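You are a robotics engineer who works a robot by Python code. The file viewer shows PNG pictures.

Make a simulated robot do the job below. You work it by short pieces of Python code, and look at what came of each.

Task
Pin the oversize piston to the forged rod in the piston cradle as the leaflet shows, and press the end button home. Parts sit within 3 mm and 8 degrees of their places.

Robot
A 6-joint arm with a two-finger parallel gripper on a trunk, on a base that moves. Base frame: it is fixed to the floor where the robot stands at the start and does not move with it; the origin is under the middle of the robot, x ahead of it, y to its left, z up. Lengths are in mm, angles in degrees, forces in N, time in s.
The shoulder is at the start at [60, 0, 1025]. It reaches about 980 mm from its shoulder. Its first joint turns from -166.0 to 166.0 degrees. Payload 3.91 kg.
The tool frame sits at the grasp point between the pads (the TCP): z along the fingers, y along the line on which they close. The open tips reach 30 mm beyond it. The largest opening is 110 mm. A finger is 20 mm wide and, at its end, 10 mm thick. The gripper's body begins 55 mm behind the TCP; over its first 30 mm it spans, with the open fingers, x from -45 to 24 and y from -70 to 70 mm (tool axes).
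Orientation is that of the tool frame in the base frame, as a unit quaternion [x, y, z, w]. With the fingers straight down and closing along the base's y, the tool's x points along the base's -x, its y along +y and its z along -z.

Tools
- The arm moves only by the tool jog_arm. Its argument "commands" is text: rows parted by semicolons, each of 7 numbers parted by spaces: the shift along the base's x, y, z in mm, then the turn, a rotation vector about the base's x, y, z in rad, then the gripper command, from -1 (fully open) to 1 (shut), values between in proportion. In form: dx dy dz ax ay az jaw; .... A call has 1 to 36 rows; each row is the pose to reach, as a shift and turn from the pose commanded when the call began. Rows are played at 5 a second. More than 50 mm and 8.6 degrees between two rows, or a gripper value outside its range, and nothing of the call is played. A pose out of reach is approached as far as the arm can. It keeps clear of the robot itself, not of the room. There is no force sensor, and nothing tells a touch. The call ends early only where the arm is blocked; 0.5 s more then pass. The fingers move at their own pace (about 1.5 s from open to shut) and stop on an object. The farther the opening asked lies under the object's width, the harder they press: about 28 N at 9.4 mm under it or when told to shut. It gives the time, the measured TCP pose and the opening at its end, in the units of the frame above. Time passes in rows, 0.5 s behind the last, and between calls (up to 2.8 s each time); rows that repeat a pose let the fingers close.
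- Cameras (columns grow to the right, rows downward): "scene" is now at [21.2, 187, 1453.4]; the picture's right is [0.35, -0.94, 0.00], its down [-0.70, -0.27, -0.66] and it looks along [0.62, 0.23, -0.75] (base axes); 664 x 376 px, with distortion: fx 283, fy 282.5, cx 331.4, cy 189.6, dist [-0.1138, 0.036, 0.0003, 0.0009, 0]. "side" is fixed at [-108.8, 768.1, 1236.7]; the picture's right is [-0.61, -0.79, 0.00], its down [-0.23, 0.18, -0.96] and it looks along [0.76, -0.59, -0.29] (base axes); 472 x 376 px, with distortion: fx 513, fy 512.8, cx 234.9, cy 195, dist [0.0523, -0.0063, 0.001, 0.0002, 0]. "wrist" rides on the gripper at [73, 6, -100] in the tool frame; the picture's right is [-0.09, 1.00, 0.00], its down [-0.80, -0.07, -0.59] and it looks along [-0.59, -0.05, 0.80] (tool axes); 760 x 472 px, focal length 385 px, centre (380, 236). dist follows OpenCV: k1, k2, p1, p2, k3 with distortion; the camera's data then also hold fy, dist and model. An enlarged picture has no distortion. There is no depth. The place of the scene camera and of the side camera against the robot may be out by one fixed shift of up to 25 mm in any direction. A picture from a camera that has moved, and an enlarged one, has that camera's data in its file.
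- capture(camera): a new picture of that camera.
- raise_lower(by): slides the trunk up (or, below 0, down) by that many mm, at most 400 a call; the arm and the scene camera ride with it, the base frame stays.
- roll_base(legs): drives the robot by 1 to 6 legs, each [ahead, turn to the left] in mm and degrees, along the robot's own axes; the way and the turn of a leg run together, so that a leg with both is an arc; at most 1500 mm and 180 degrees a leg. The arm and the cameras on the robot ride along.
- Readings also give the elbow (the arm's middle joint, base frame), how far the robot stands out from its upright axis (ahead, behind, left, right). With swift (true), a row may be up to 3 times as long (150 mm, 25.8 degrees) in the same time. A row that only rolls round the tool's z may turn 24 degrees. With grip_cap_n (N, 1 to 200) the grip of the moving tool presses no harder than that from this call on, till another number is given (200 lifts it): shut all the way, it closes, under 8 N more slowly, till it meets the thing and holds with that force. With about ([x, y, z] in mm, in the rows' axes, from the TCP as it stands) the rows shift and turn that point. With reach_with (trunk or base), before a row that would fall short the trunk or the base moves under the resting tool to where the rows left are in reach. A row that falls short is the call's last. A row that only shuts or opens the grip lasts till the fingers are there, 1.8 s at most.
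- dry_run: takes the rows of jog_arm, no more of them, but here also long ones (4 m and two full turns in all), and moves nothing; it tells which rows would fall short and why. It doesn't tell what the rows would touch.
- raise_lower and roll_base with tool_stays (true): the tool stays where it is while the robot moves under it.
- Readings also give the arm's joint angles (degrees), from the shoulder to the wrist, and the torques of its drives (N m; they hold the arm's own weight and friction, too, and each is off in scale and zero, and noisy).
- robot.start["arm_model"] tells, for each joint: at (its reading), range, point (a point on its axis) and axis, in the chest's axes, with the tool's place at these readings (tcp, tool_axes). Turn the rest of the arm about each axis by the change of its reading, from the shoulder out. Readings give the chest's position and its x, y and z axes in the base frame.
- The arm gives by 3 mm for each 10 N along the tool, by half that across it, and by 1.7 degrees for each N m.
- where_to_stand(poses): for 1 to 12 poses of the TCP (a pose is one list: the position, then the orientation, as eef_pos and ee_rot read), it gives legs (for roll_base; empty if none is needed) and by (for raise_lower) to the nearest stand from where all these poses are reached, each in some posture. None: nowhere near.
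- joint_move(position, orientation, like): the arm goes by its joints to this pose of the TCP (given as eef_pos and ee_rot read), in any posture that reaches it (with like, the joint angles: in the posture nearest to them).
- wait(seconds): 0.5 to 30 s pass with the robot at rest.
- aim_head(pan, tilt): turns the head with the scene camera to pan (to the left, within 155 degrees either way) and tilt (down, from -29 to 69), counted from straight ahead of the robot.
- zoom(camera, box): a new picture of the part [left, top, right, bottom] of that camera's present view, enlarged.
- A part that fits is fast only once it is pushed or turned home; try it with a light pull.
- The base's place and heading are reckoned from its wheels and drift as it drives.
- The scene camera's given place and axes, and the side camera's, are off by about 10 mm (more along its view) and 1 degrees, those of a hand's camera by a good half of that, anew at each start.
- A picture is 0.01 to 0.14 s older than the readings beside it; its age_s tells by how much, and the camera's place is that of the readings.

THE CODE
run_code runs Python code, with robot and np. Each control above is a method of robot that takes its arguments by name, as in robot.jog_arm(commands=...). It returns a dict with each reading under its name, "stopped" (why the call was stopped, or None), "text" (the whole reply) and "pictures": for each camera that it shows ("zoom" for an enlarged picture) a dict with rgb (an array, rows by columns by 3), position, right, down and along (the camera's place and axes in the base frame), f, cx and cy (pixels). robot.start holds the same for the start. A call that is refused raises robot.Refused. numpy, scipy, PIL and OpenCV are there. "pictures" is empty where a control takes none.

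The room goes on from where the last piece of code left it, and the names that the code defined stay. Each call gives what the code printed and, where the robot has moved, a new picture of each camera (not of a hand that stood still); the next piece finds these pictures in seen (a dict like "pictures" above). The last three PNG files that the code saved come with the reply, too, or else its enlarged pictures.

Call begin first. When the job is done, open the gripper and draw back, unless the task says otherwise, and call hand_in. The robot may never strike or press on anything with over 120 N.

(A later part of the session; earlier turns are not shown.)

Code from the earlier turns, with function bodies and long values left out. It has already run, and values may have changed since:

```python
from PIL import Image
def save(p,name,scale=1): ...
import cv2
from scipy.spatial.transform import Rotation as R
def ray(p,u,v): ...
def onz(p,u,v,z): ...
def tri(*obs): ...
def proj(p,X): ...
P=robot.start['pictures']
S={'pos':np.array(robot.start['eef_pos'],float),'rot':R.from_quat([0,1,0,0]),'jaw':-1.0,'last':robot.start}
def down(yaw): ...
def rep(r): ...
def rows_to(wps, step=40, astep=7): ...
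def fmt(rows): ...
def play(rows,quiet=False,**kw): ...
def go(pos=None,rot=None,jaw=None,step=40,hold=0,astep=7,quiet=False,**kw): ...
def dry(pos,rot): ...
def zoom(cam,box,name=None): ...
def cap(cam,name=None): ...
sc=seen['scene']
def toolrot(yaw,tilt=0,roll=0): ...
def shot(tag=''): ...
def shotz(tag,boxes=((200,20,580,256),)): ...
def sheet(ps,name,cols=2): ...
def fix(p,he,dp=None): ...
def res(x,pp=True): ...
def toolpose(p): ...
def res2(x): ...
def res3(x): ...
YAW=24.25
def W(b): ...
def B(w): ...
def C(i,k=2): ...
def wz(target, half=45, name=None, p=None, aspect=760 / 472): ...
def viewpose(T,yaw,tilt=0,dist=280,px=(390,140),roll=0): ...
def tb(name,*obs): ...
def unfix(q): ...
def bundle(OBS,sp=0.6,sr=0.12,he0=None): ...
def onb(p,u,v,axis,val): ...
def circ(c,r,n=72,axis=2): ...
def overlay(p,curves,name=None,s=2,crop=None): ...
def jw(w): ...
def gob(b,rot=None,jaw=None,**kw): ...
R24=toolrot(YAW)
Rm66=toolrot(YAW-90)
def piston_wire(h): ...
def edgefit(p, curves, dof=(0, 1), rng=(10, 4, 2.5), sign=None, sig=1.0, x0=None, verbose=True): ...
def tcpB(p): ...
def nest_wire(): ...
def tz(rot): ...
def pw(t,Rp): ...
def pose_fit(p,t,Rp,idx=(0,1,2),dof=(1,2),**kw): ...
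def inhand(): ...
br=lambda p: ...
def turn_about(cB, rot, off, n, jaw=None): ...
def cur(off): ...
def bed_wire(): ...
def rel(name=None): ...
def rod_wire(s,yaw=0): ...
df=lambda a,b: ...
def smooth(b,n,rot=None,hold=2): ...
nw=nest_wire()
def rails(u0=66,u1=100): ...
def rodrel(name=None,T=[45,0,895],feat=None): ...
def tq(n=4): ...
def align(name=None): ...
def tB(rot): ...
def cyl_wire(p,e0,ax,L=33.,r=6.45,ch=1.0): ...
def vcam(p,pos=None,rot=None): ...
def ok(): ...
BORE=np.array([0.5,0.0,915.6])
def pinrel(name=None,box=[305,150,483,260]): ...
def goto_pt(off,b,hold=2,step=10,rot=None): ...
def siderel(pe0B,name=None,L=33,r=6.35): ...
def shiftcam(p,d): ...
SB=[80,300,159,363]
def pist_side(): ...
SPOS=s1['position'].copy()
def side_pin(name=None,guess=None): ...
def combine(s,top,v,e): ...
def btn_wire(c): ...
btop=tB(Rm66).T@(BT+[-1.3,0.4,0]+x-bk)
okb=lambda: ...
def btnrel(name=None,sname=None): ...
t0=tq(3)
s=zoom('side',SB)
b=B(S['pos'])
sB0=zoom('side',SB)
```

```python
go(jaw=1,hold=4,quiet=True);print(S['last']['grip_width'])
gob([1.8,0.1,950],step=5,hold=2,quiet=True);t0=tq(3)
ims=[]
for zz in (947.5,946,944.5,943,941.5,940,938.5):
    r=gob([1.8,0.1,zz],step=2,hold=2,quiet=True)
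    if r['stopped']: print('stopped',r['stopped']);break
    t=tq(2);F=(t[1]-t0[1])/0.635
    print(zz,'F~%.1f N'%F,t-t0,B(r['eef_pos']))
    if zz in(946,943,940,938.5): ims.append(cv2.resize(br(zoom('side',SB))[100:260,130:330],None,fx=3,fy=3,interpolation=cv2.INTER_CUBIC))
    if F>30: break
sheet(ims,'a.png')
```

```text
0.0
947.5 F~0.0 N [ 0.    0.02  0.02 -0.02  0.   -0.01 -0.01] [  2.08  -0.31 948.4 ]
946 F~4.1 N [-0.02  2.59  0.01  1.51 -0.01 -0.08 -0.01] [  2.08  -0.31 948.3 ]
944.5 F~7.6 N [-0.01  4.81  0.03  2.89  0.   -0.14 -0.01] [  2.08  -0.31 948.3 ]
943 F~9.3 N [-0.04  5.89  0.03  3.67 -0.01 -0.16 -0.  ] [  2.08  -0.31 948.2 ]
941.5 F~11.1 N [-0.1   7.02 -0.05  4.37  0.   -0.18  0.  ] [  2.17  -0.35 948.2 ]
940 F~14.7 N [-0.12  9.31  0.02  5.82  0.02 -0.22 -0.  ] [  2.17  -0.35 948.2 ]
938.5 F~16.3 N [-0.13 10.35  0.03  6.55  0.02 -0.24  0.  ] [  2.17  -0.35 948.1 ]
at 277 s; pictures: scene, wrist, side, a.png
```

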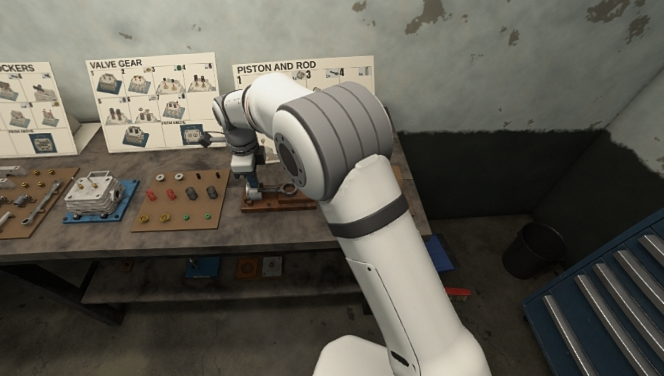

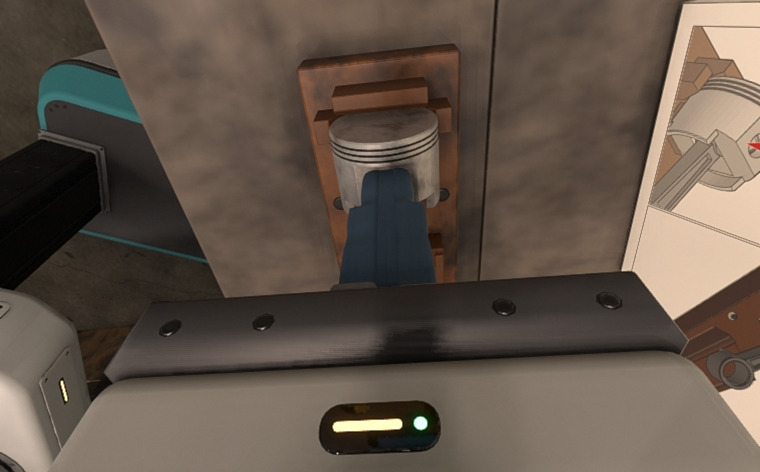

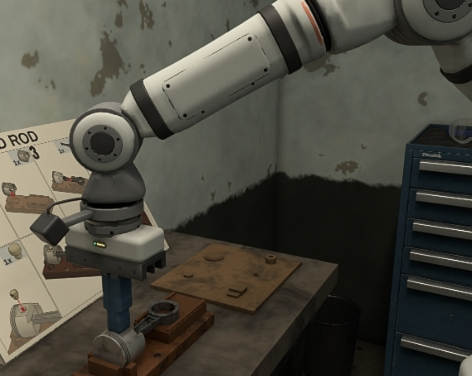

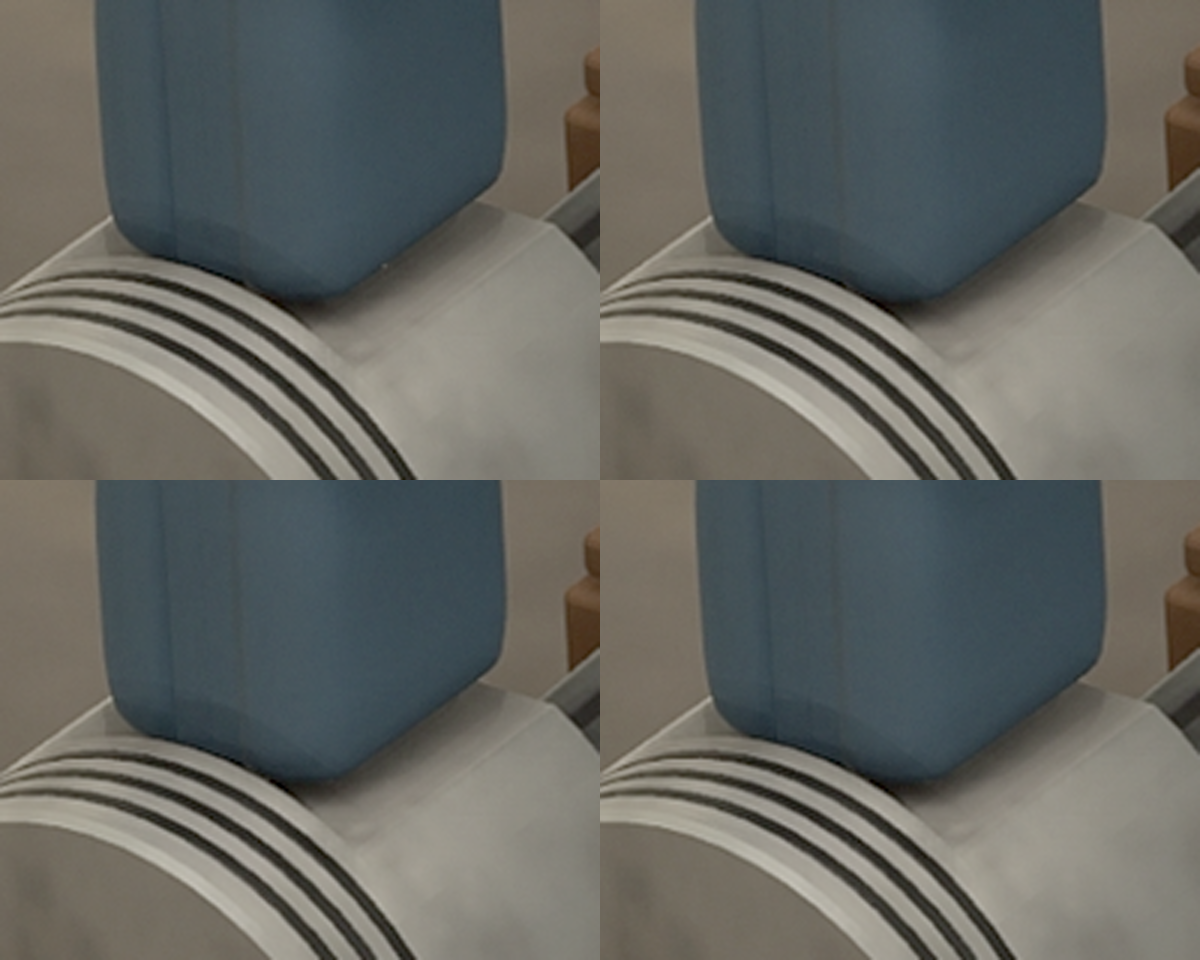

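```python
ims=[]
crop=lambda:cv2.resize(br(zoom('side',SB))[100:260,130:330],None,fx=3,fy=3,interpolation=cv2.INTER_CUBIC)
ims.append(crop())
for zz in np.arange(936.5,921,-2):
    r=gob([1.8,0.1,zz],step=2,hold=2,quiet=True)
    if r['stopped']: print('stopped',r['stopped']);break
    t=tq(2);F=(t[1]-t0[1])/0.635
    print(zz,'F~%.1f N'%F,t-t0,B(r['eef_pos']))
    if F>38: break
ims.append(crop())
sheet(ims,'a.png')
```

```text
936.5 F~19.7 N [-0.12 12.54  0.03  8.07  0.02 -0.25 -0.  ] [  2.13  -0.44 948.1 ]
934.5 F~23.5 N [-0.76 14.9   0.01 10.52  0.2   0.02 -0.  ] [  2.18  -0.57 948.1 ]
932.5 F~26.9 N [-0.22 17.08  0.02 10.96  0.06 -0.27  0.  ] [  2.22  -0.48 948.  ]
930.5 F~30.2 N [-0.26 19.19 -0.03 12.45  0.05 -0.32 -0.01] [  2.22  -0.48 948.  ]
928.5 F~33.7 N [-0.25 21.4   0.05 13.95  0.05 -0.34 -0.01] [  2.22  -0.48 948.  ]
926.5 F~37.3 N [-1.83 23.71  0.05 15.67  0.51 -0.32  0.01] [  2.14  -0.67 948.  ]
924.5 F~40.8 N [-1.82 25.92  0.04 17.    0.58 -0.32 -0.01] [  2.09  -0.76 948.  ]
at 286 s; pictures: scene, wrist, side, a.png
```

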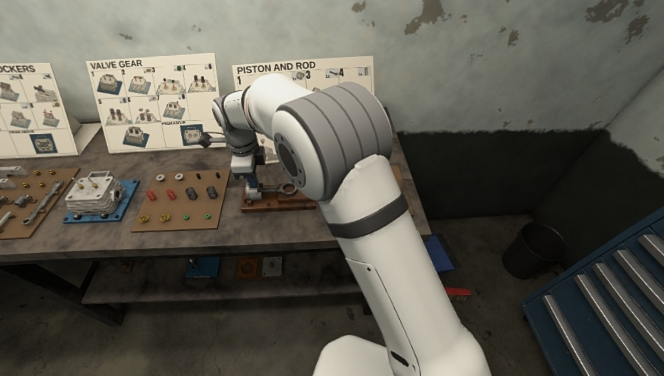

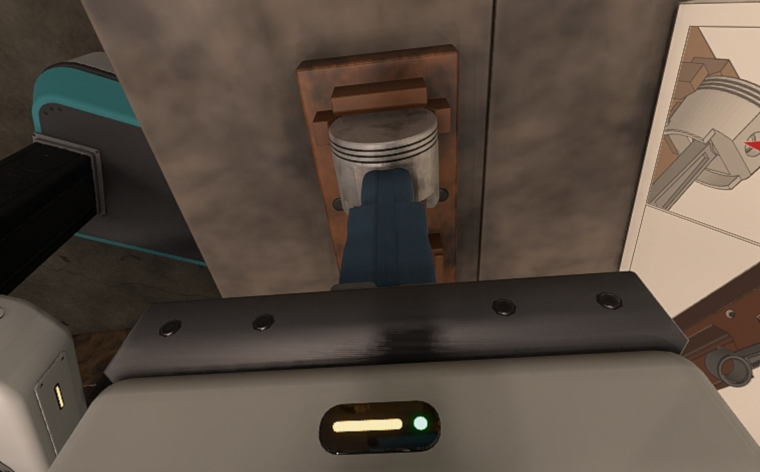

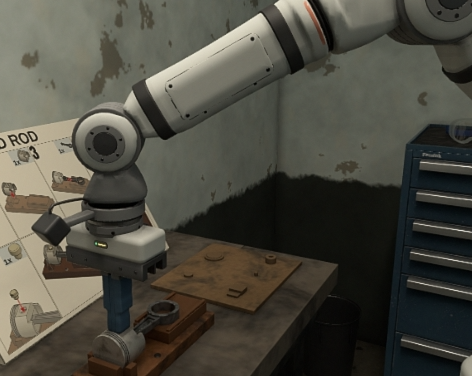

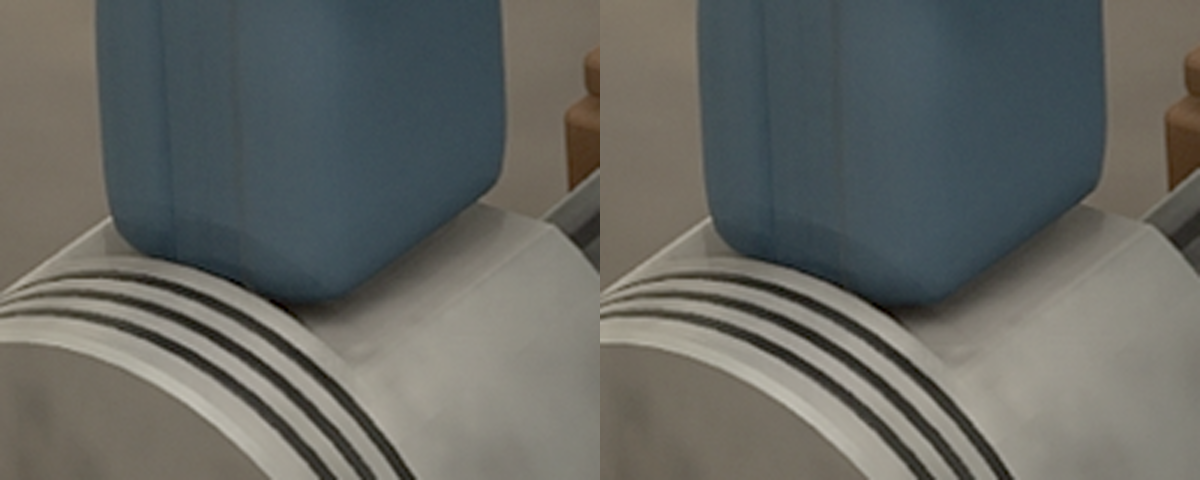

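```python
gob([1.8,0.1,949],step=3,hold=1,quiet=True)
gob([3.42,0.07,961.5],step=5,hold=1,quiet=True)
go(jaw=jw(20),hold=3)
z2=zoom('wrist',[320,125,460,212],'a.png')
sB1=zoom('side',SB)
cr=lambda s:cv2.resize(br(s)[130:230,160:310],None,fx=5,fy=5,interpolation=cv2.INTER_CUBIC)
sheet([cr(sB0),cr(sB1)],'b.png')
```

```text
t 290.4 pos [417.3, 525.2, 962.8] cmd [416.1  525.83 961.5 ] rot err [-0.06 -0.1   0.09] w 19.8 stopped None
at 290 s; pictures: scene, wrist, side, a.png, b.png
```

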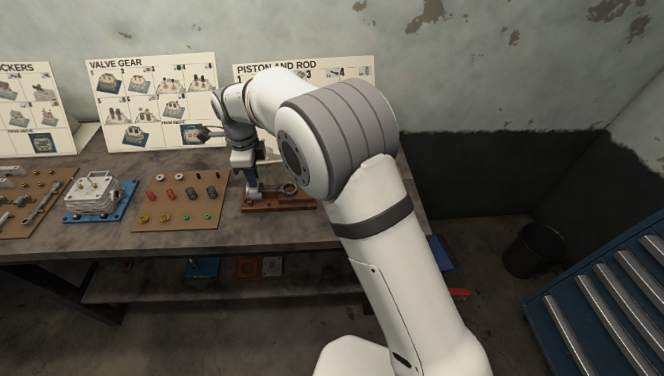

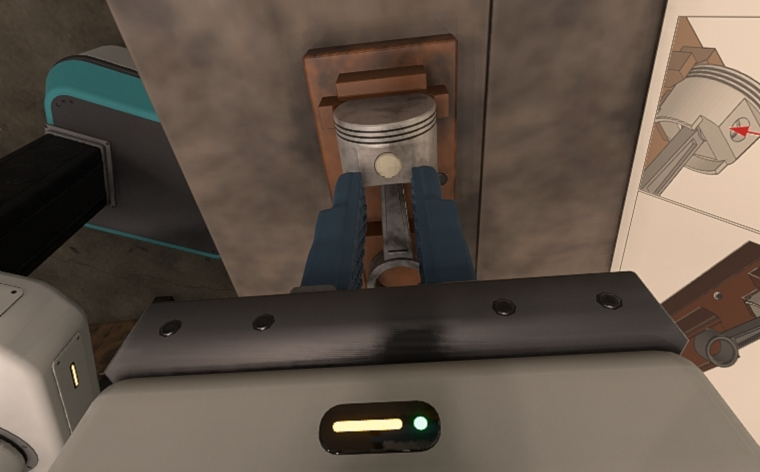

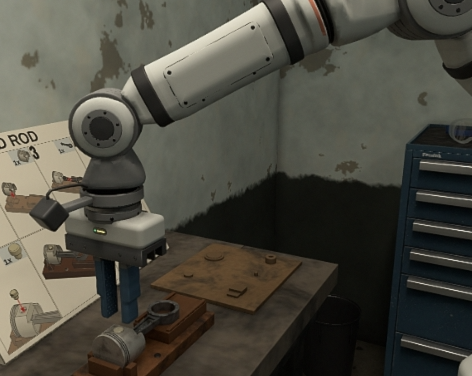

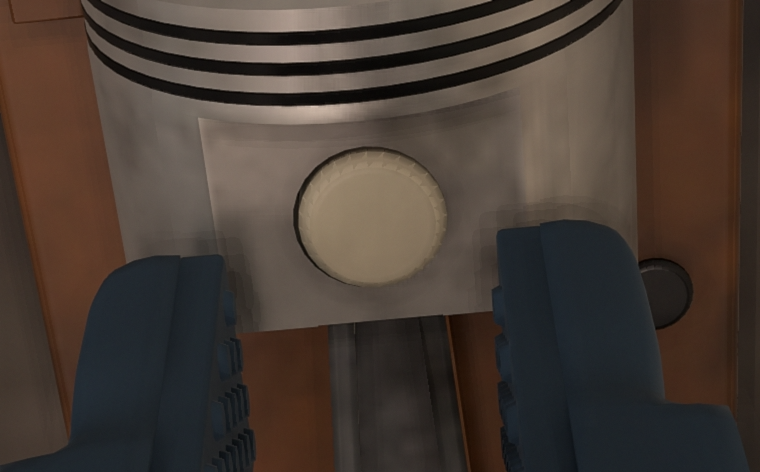

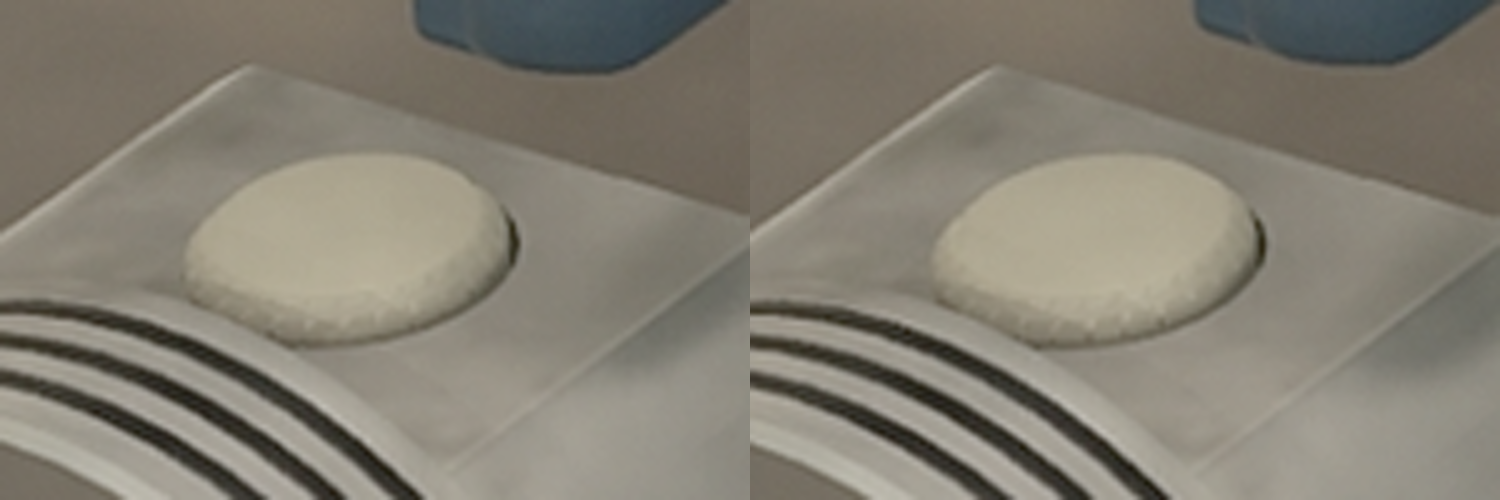

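```python
sd_=dict(P['side']);sd_['position']=SPOS
LP,e=tri((sc,289.3,128.3),(sd_,51.5,247.5));print(B(LP),e)
pos,rot=viewpose(LP,YAW,-30,290,px=(390,150));print(B(pos))
gob([10,0,1010],quiet=True)
pos[2]=max(pos[2],1000)
go(pos,rot,jaw=-1,hold=3)
p=wz(LP,30);Image.fromarray(p['rgb'][::-1,::-1]).resize((1520,944),Image.BICUBIC).save('a.png')
```

```text
[ 69.38 176.56 960.92] [2.13 2.13]
[  68.34   73.09 1072.45]
t 294.7 pos [509.3, 497.0, 1072.6] cmd [ 509.34  496.63 1072.45] rot err [0.07 0.01 0.04] w 110.2 stopped None
at 295 s; pictures: scene, wrist, side, a.png
```

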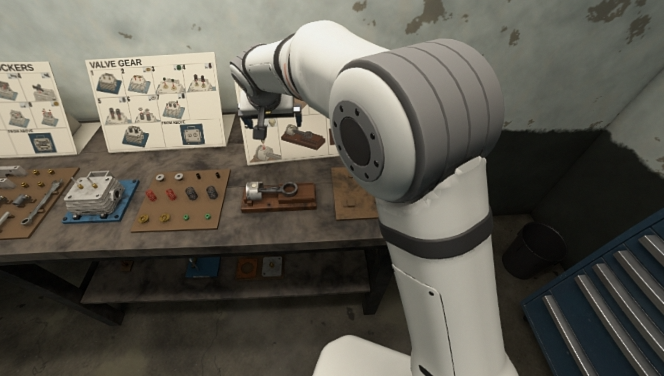

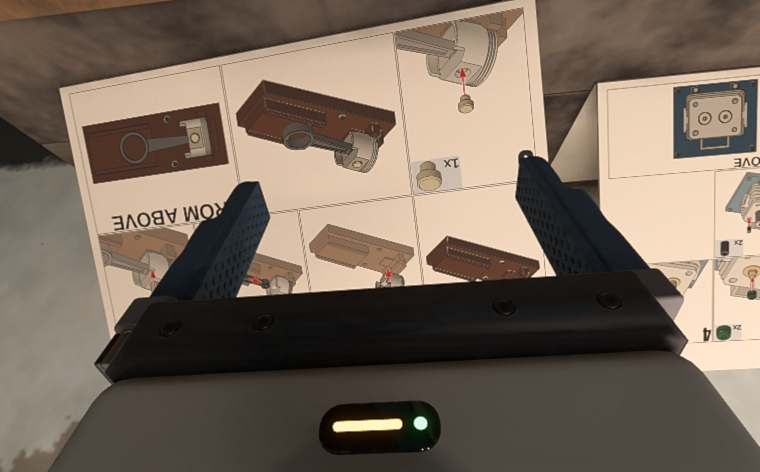

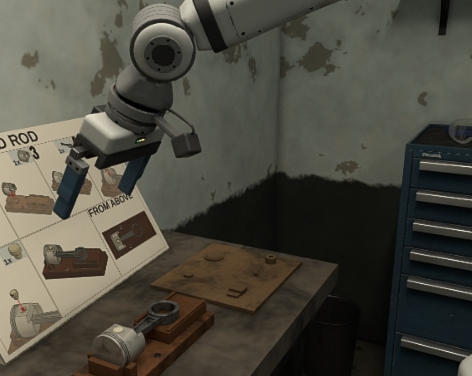

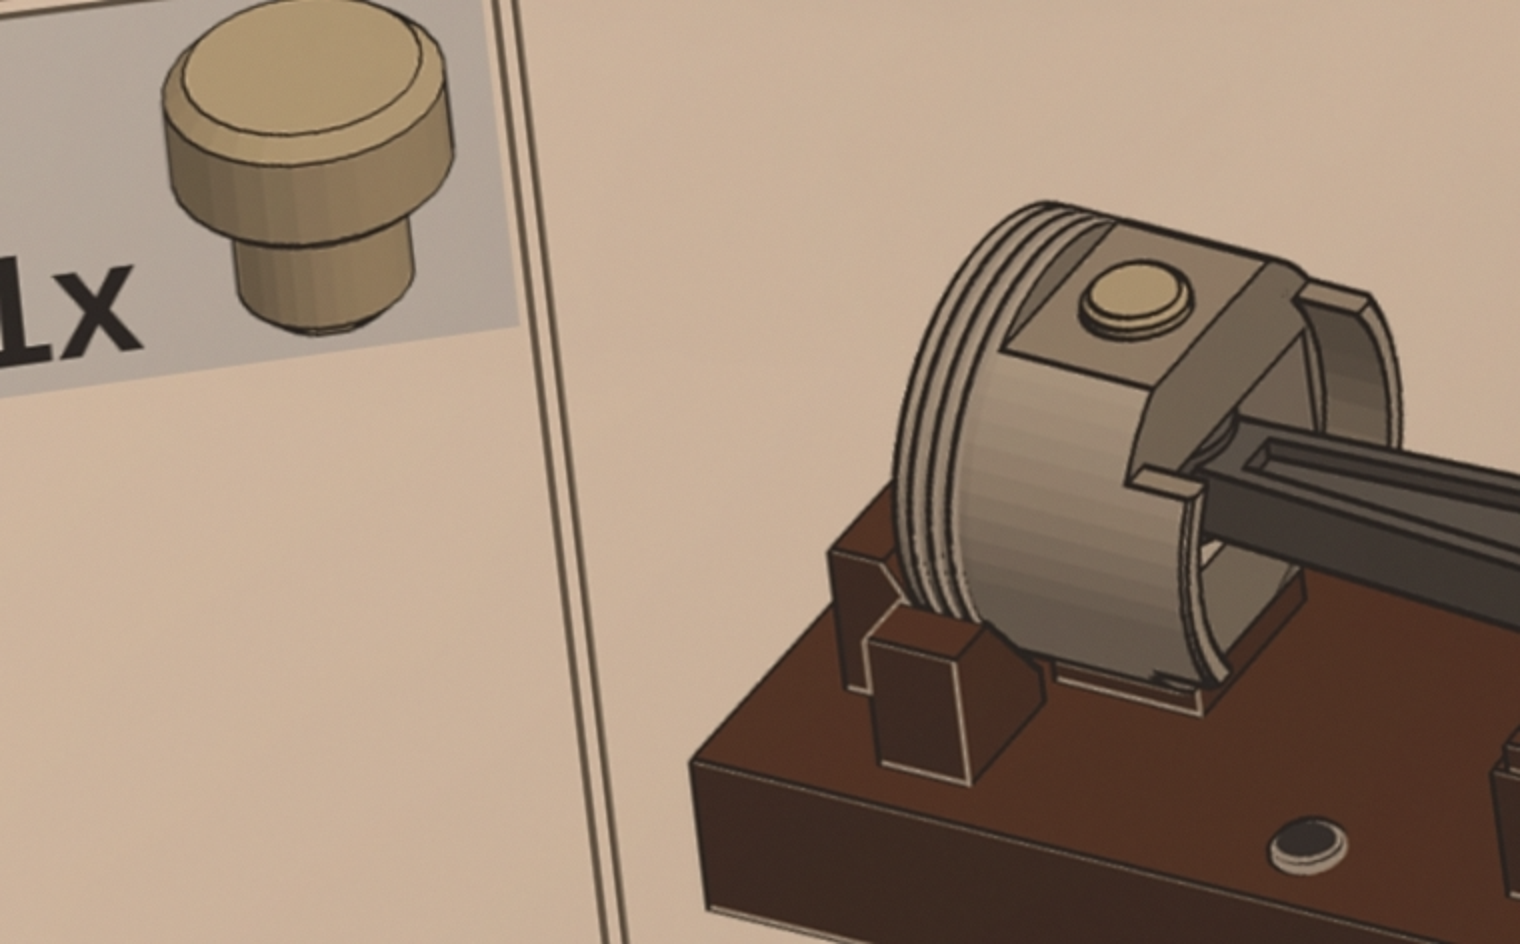

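```python
gob([20,10,1020],R24,jw(20),quiet=True)
gob([3.4,0.1,985],Rm66,quiet=True)
gob([3.4,0.1,955],step=10,hold=2,quiet=True)
z=zoom('wrist',[320,125,460,212]);v=vcam(z);bo=BORE+[-0.4,0,0.3]
x=edgefit(v,[circ(bo,6.58)[np.r_[14:59]]],rng=(20,6,2));print(bo+x)
vv=(bo+x)[1]+0.1
gob([3.2,vv,949],step=6,hold=2,quiet=True);t0=tq(3)
for zz in (947.4,946.3,945.3,944.3):
    r=gob([3.2,vv,zz],hold=2,quiet=True);t=tq(3);print(zz,t-t0)
    if t[1]-t0[1]>0.4: break
zc=zz
Image.fromarray(br(zoom('side',SB))).resize((944,752),Image.BICUBIC).save('a.png')
```

```text
shift [0.53 0.85 0.  ] median resid px 0.2
[  0.63   0.85 915.9 ]
947.4 [ 0.03  0.12 -0.05 -0.01  0.    0.   -0.  ]
946.3 [ 0.    0.11 -0.04  0.03  0.01 -0.01  0.01]
945.3 [ 0.08  1.57 -0.05  1.02 -0.02 -0.03  0.01]
at 307 s; pictures: scene, wrist, side, a.png
```

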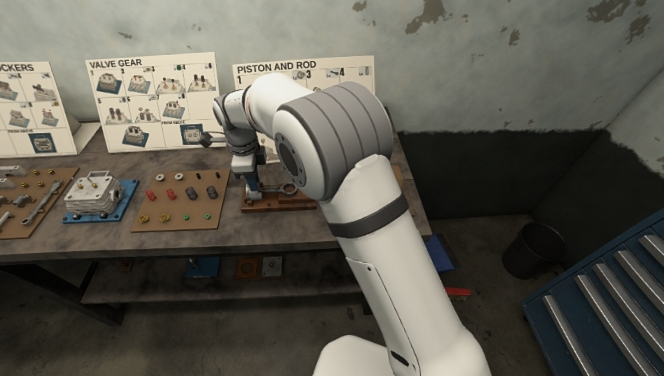

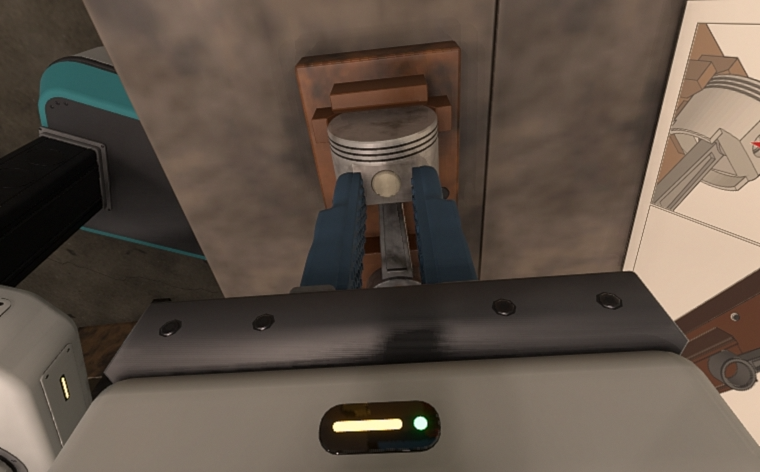

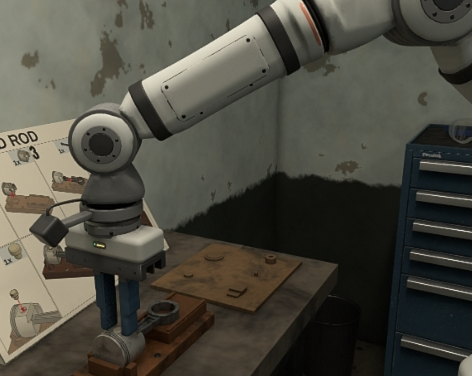

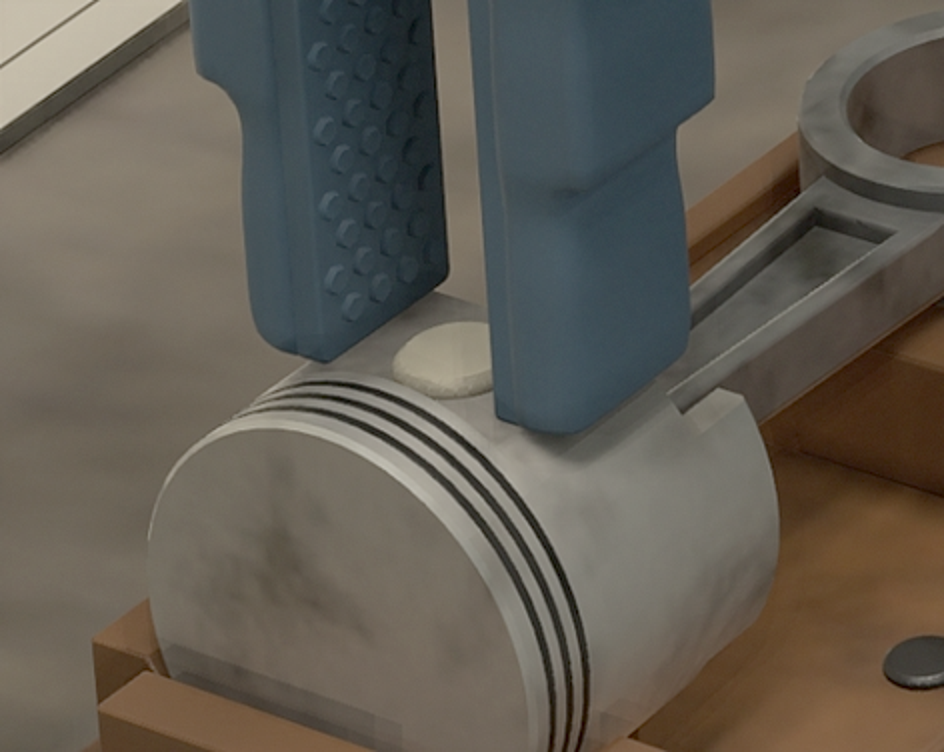

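```python
gob([3.2,vv-0.35,947.6],hold=1,quiet=True);gob([3.2,vv-0.35,945.9],hold=2,quiet=True);print(tq(2)-t0)
go(jaw=jw(15),hold=2,quiet=True);go(jaw=jw(11.5),hold=2,quiet=True);go(jaw=jw(8),hold=3,quiet=True)
print('w',S['last']['grip_width'],tq(2)-t0)
sa=zoom('side',SB)
if S['last']['grip_width']>9.5:
    for zz in (947.0,948.1):
        r=gob([3.2,vv-0.35,zz],hold=2,quiet=True);print(zz,tq(3)-t0,r['grip_width'])
sb=zoom('side',SB)
up=lambda a:cv2.resize(a,None,fx=1.6,fy=1.6,interpolation=cv2.INTER_CUBIC)
sheet([up(br(sa)),up(br(sb)),up(df(sa,sb))],'a.png')
```

```text
[ 0.03  0.02  0.02  0.01 -0.01 -0.01 -0.  ]
w 11.8 [ 0.11  0.35 -0.05  0.04 -0.03 -0.07  0.  ]
947.0 [ 0.01  1.47 -0.07  0.69 -0.   -0.08  0.01] 8.4
948.1 [ 0.07  0.62  0.02  0.19 -0.   -0.04  0.  ] 8.4
at 316 s; pictures: scene, wrist, side, a.png
```

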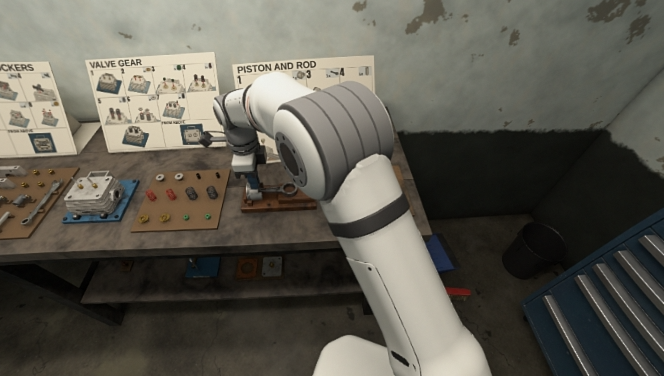

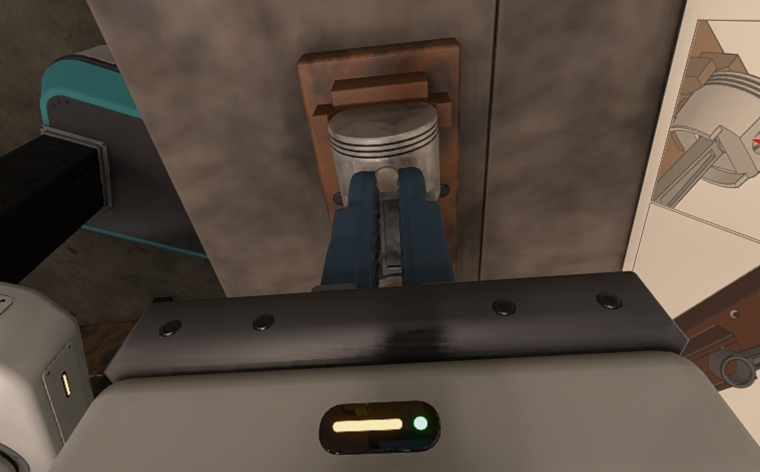

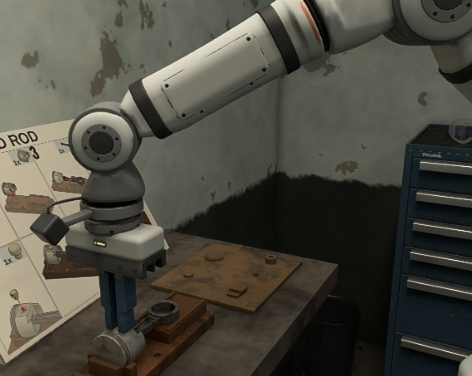

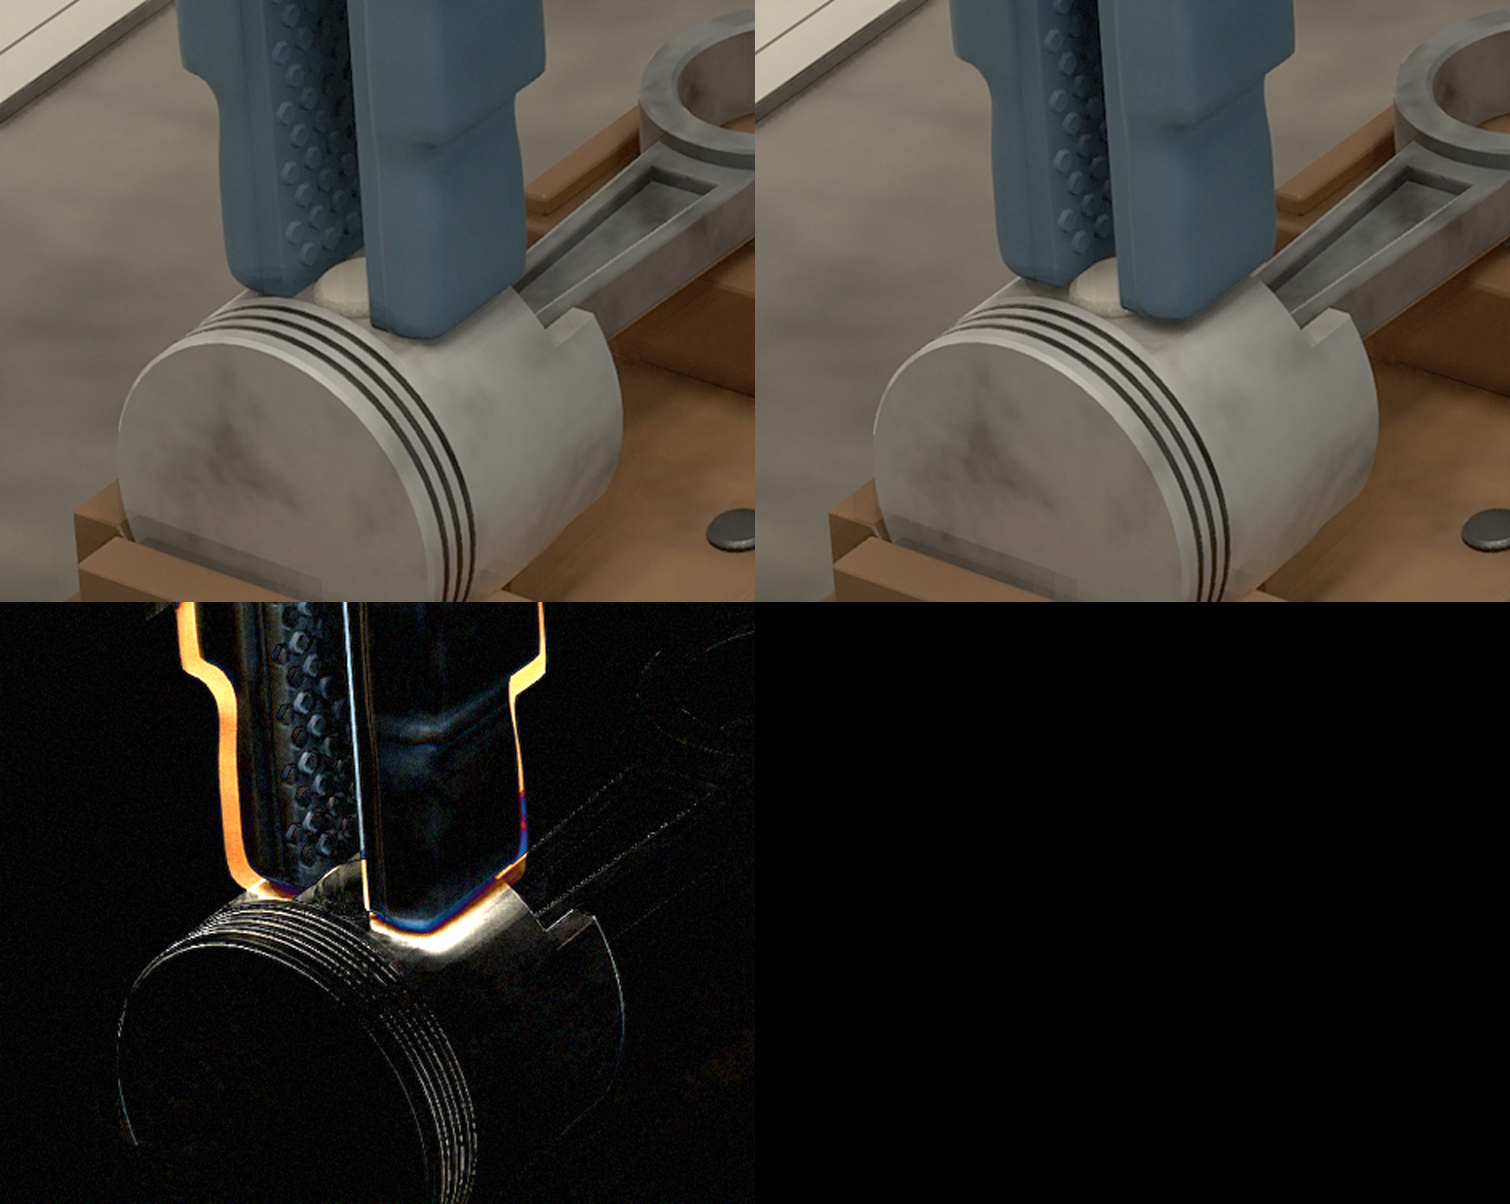

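```python
gob([2.2,vv-0.35,954],step=3,hold=1,quiet=True)
go(jaw=1,hold=3,quiet=True);print(S['last']['grip_width'])
gob([2.0,vv-0.35,950],step=5,hold=2,quiet=True);t0=tq(3)
for zz in (946,941,936,931,926,922,918,915):
    r=gob([2.0,vv-0.35,zz],step=1.5,hold=2,quiet=True)
    if r['stopped']: print('stopped',r['stopped']);break
    t=tq(2);F=(t[1]-t0[1])/0.635
    print(zz,'F~%.1f N'%F,t-t0,B(r['eef_pos']))
    if F>50: break
gob([2.0,vv-0.35,950],step=3,hold=1,quiet=True)
gob([3.4,0.1,962],step=5,hold=1,quiet=True)
go(jaw=jw(20),hold=3)
sB2=zoom('side',SB)
sheet([cr(sB1),cr(sB2)],'b.png');z3=zoom('wrist',[320,125,460,212],'a.png')
```

```text
0.1
946 F~4.5 N [-0.8   2.83  0.    1.92  0.26  0.01 -0.01] [  1.24   0.51 946.8 ]
941 F~11.4 N [-0.68  7.25  0.03  5.2   0.21  0.07  0.  ] [  1.47   0.29 946.7 ]
936 F~20.0 N [-0.21 12.69 -0.01  8.02  0.06 -0.31  0.01] [  1.51   0.38 946.6 ]
931 F~28.7 N [-0.28 18.23  0.02 11.67  0.07 -0.38 -0.  ] [  1.69   0.3  946.5 ]
926 F~37.4 N [-0.29 23.76 -0.04 15.3   0.05 -0.44  0.  ] [  2.18   0.41 946.8 ]
922 F~44.7 N [-0.95 28.36  0.   19.06  0.25 -0.19 -0.  ] [  2.23   0.28 946.8 ]
918 F~51.5 N [-0.99 32.69 -0.   21.79  0.29 -0.29 -0.  ] [  2.19   0.19 946.6 ]
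t 337.0 pos [415.2, 525.4, 962.3] cmd [416.12 525.86 962.  ] rot err [0.06 0.1  0.09] w 19.8 stopped None
at 337 s; pictures: scene, wrist, side, b.png, a.png
```

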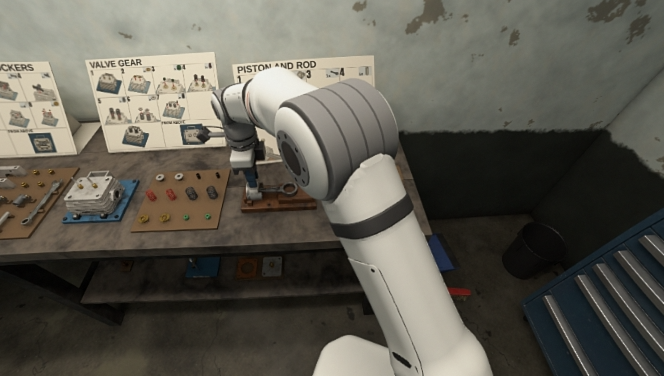

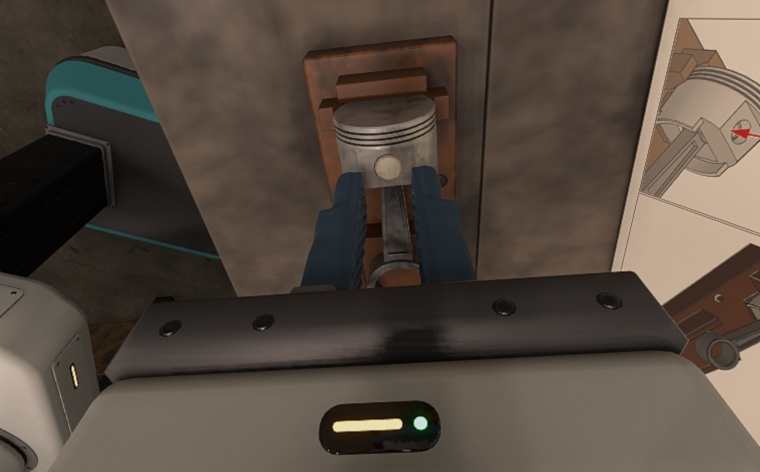

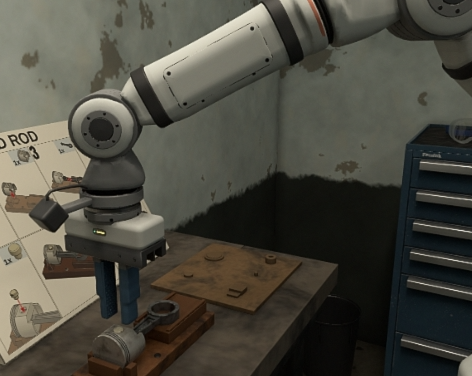

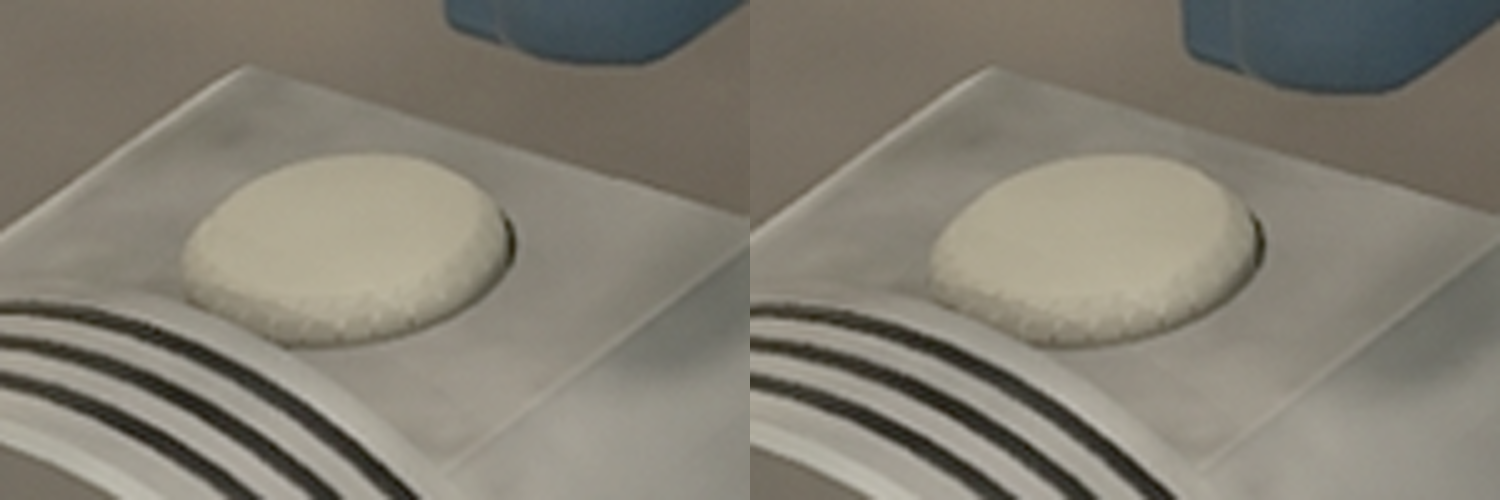

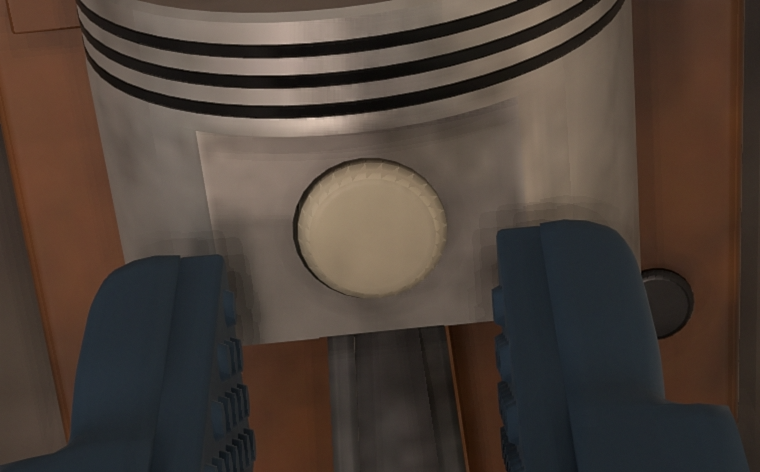

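```python
gob([20,0,1000],jaw=-1,quiet=True)
pos,rot=viewpose(W([45,0,895]),YAW,18,260,px=(385,140));print(B(pos))
go(pos,rot,hold=3)
p=wz(W([50,0,895]),58)
xc=edgefit(p,[nw[1],nw[2]],rng=(10,4,2))
t=np.array([0.3,0,894.9])+xc
xp,w=pose_fit(p,t,R.identity(),idx=(1,),dof=(0,1))
big=np.array([92.1,0,901.6])+xc
xb=edgefit(p,[circ(big-[0,0,.6],16),circ(big-[0,0,.7],22)],rng=(8,4,2))
print('piston bore',t+xp-xc,'big end',big+xb-xc)
overlay(p,[c+xc for c in nw[1:3]+rails(66,150)]+w[:2]+[circ(big+xb-[0,0,.7],22)],'a.png')
```

```text
[  42.03   23.32 1017.19]
t 341.4 pos [452.9, 500.4, 1017.1] cmd [ 453.15  500.17 1017.19] rot err [ 0.   -0.12 -0.05] w 109.6 stopped None
shift [ 0.78 -1.41  0.  ] median resid px 0.78
shift [-0.03  0.53  0.  ] median resid px 0.74
shift [-0.2   0.21  0.  ] median resid px 1.49
piston bore [  0.27   0.53 894.9 ] big end [ 91.9    0.21 901.6 ]
at 341 s; pictures: scene, wrist, side, a.png
```

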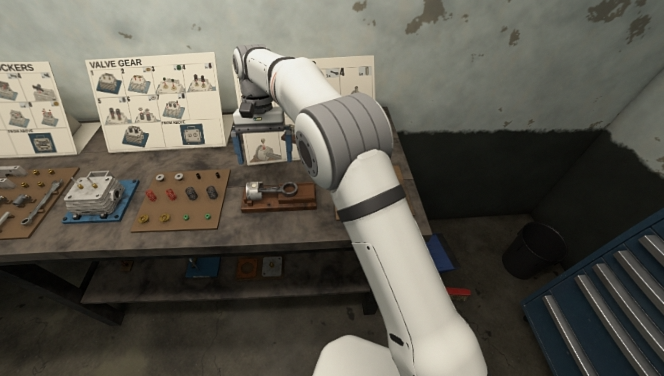

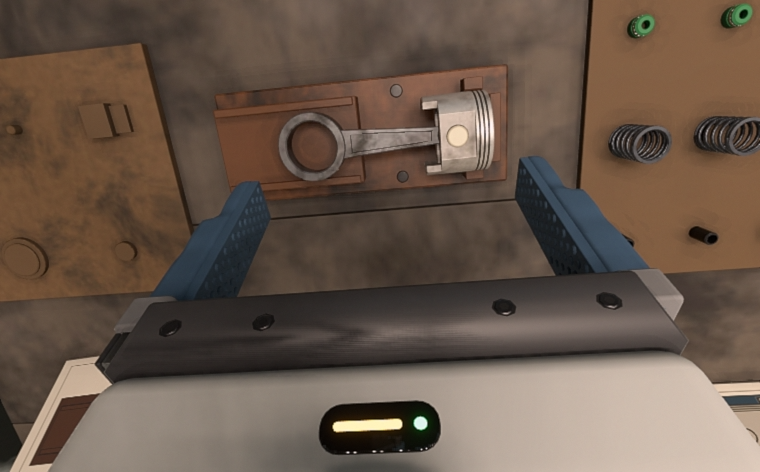

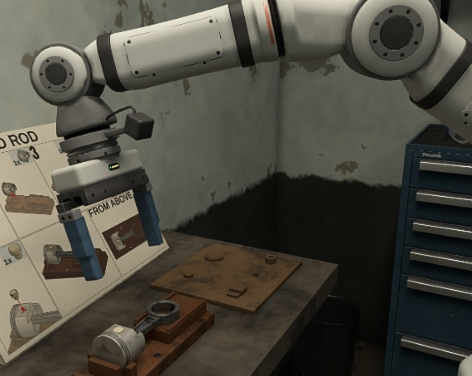

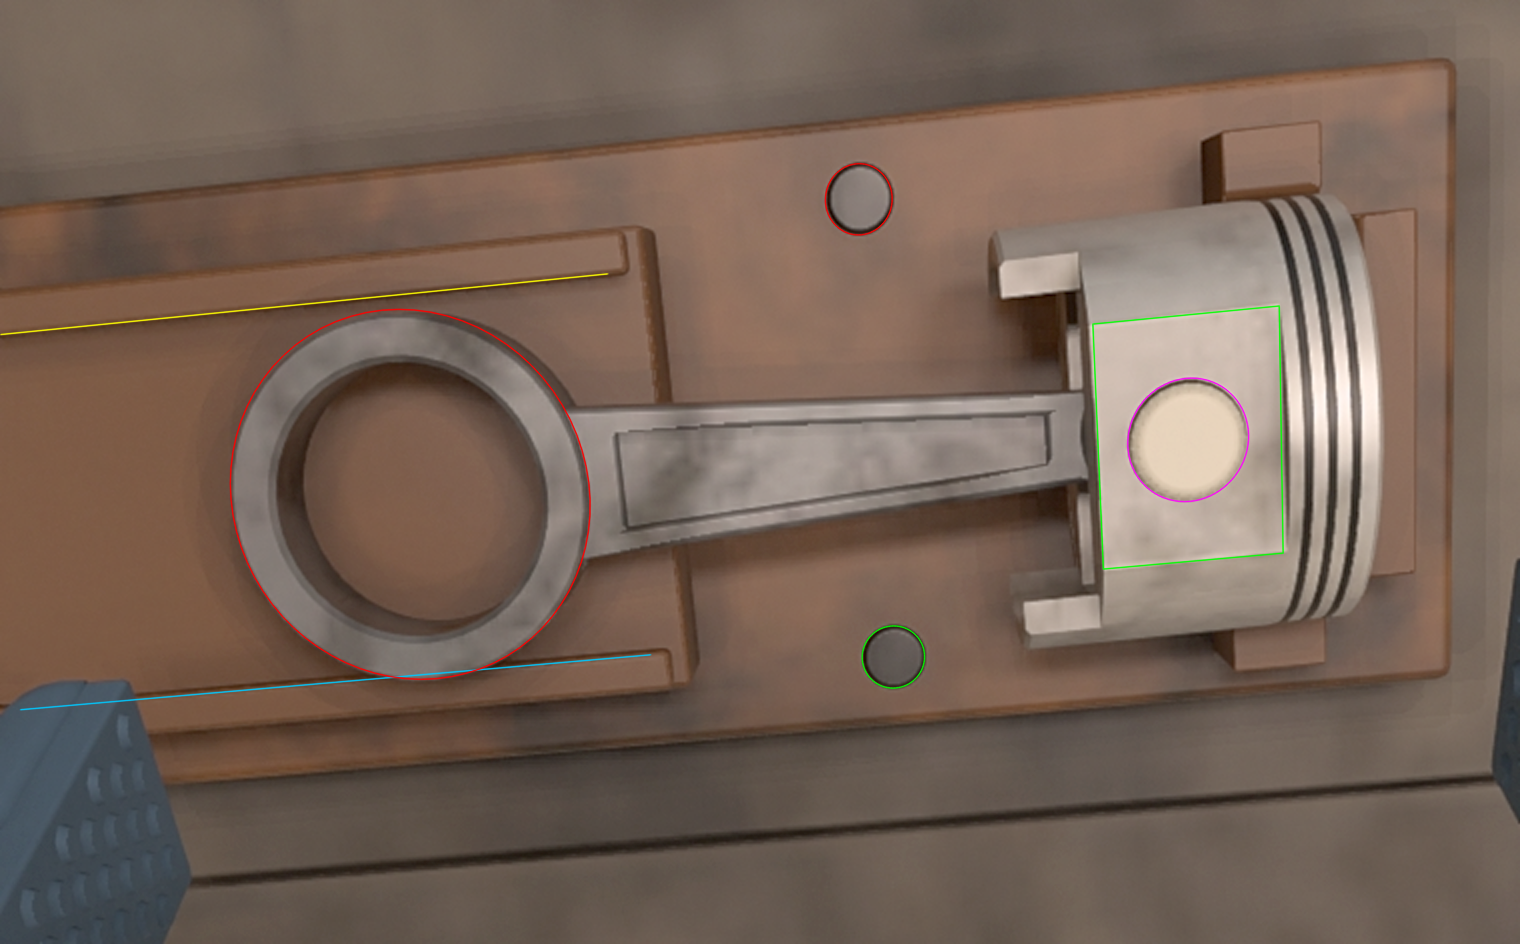

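```python
gob([60,-20,1080],R24,quiet=True)
go([380,60,1150],down(24),hold=2)
f=cap('scene')
box=(0,40,440,300)
g=lambda a:cv2.resize(a[box[1]:box[3],box[0]:box[2]],None,fx=1.7,fy=1.7,interpolation=cv2.INTER_CUBIC)
sheet([g(sc['rgb']),g(f['rgb']),g(df(sc,f))],'a.png')
zoom('side',[70,270,210,376],'b.png');zoom('scene',[234,168,324,222],'c.png')
```

```text
t 345.4 pos [377.6, 61.1, 1148.9] cmd [ 380.   60. 1150.] rot err [ 0.25 -0.06  0.35] w 109.6 stopped None
at 345 s; pictures: scene, wrist, side, a.png, b.png, c.png
```

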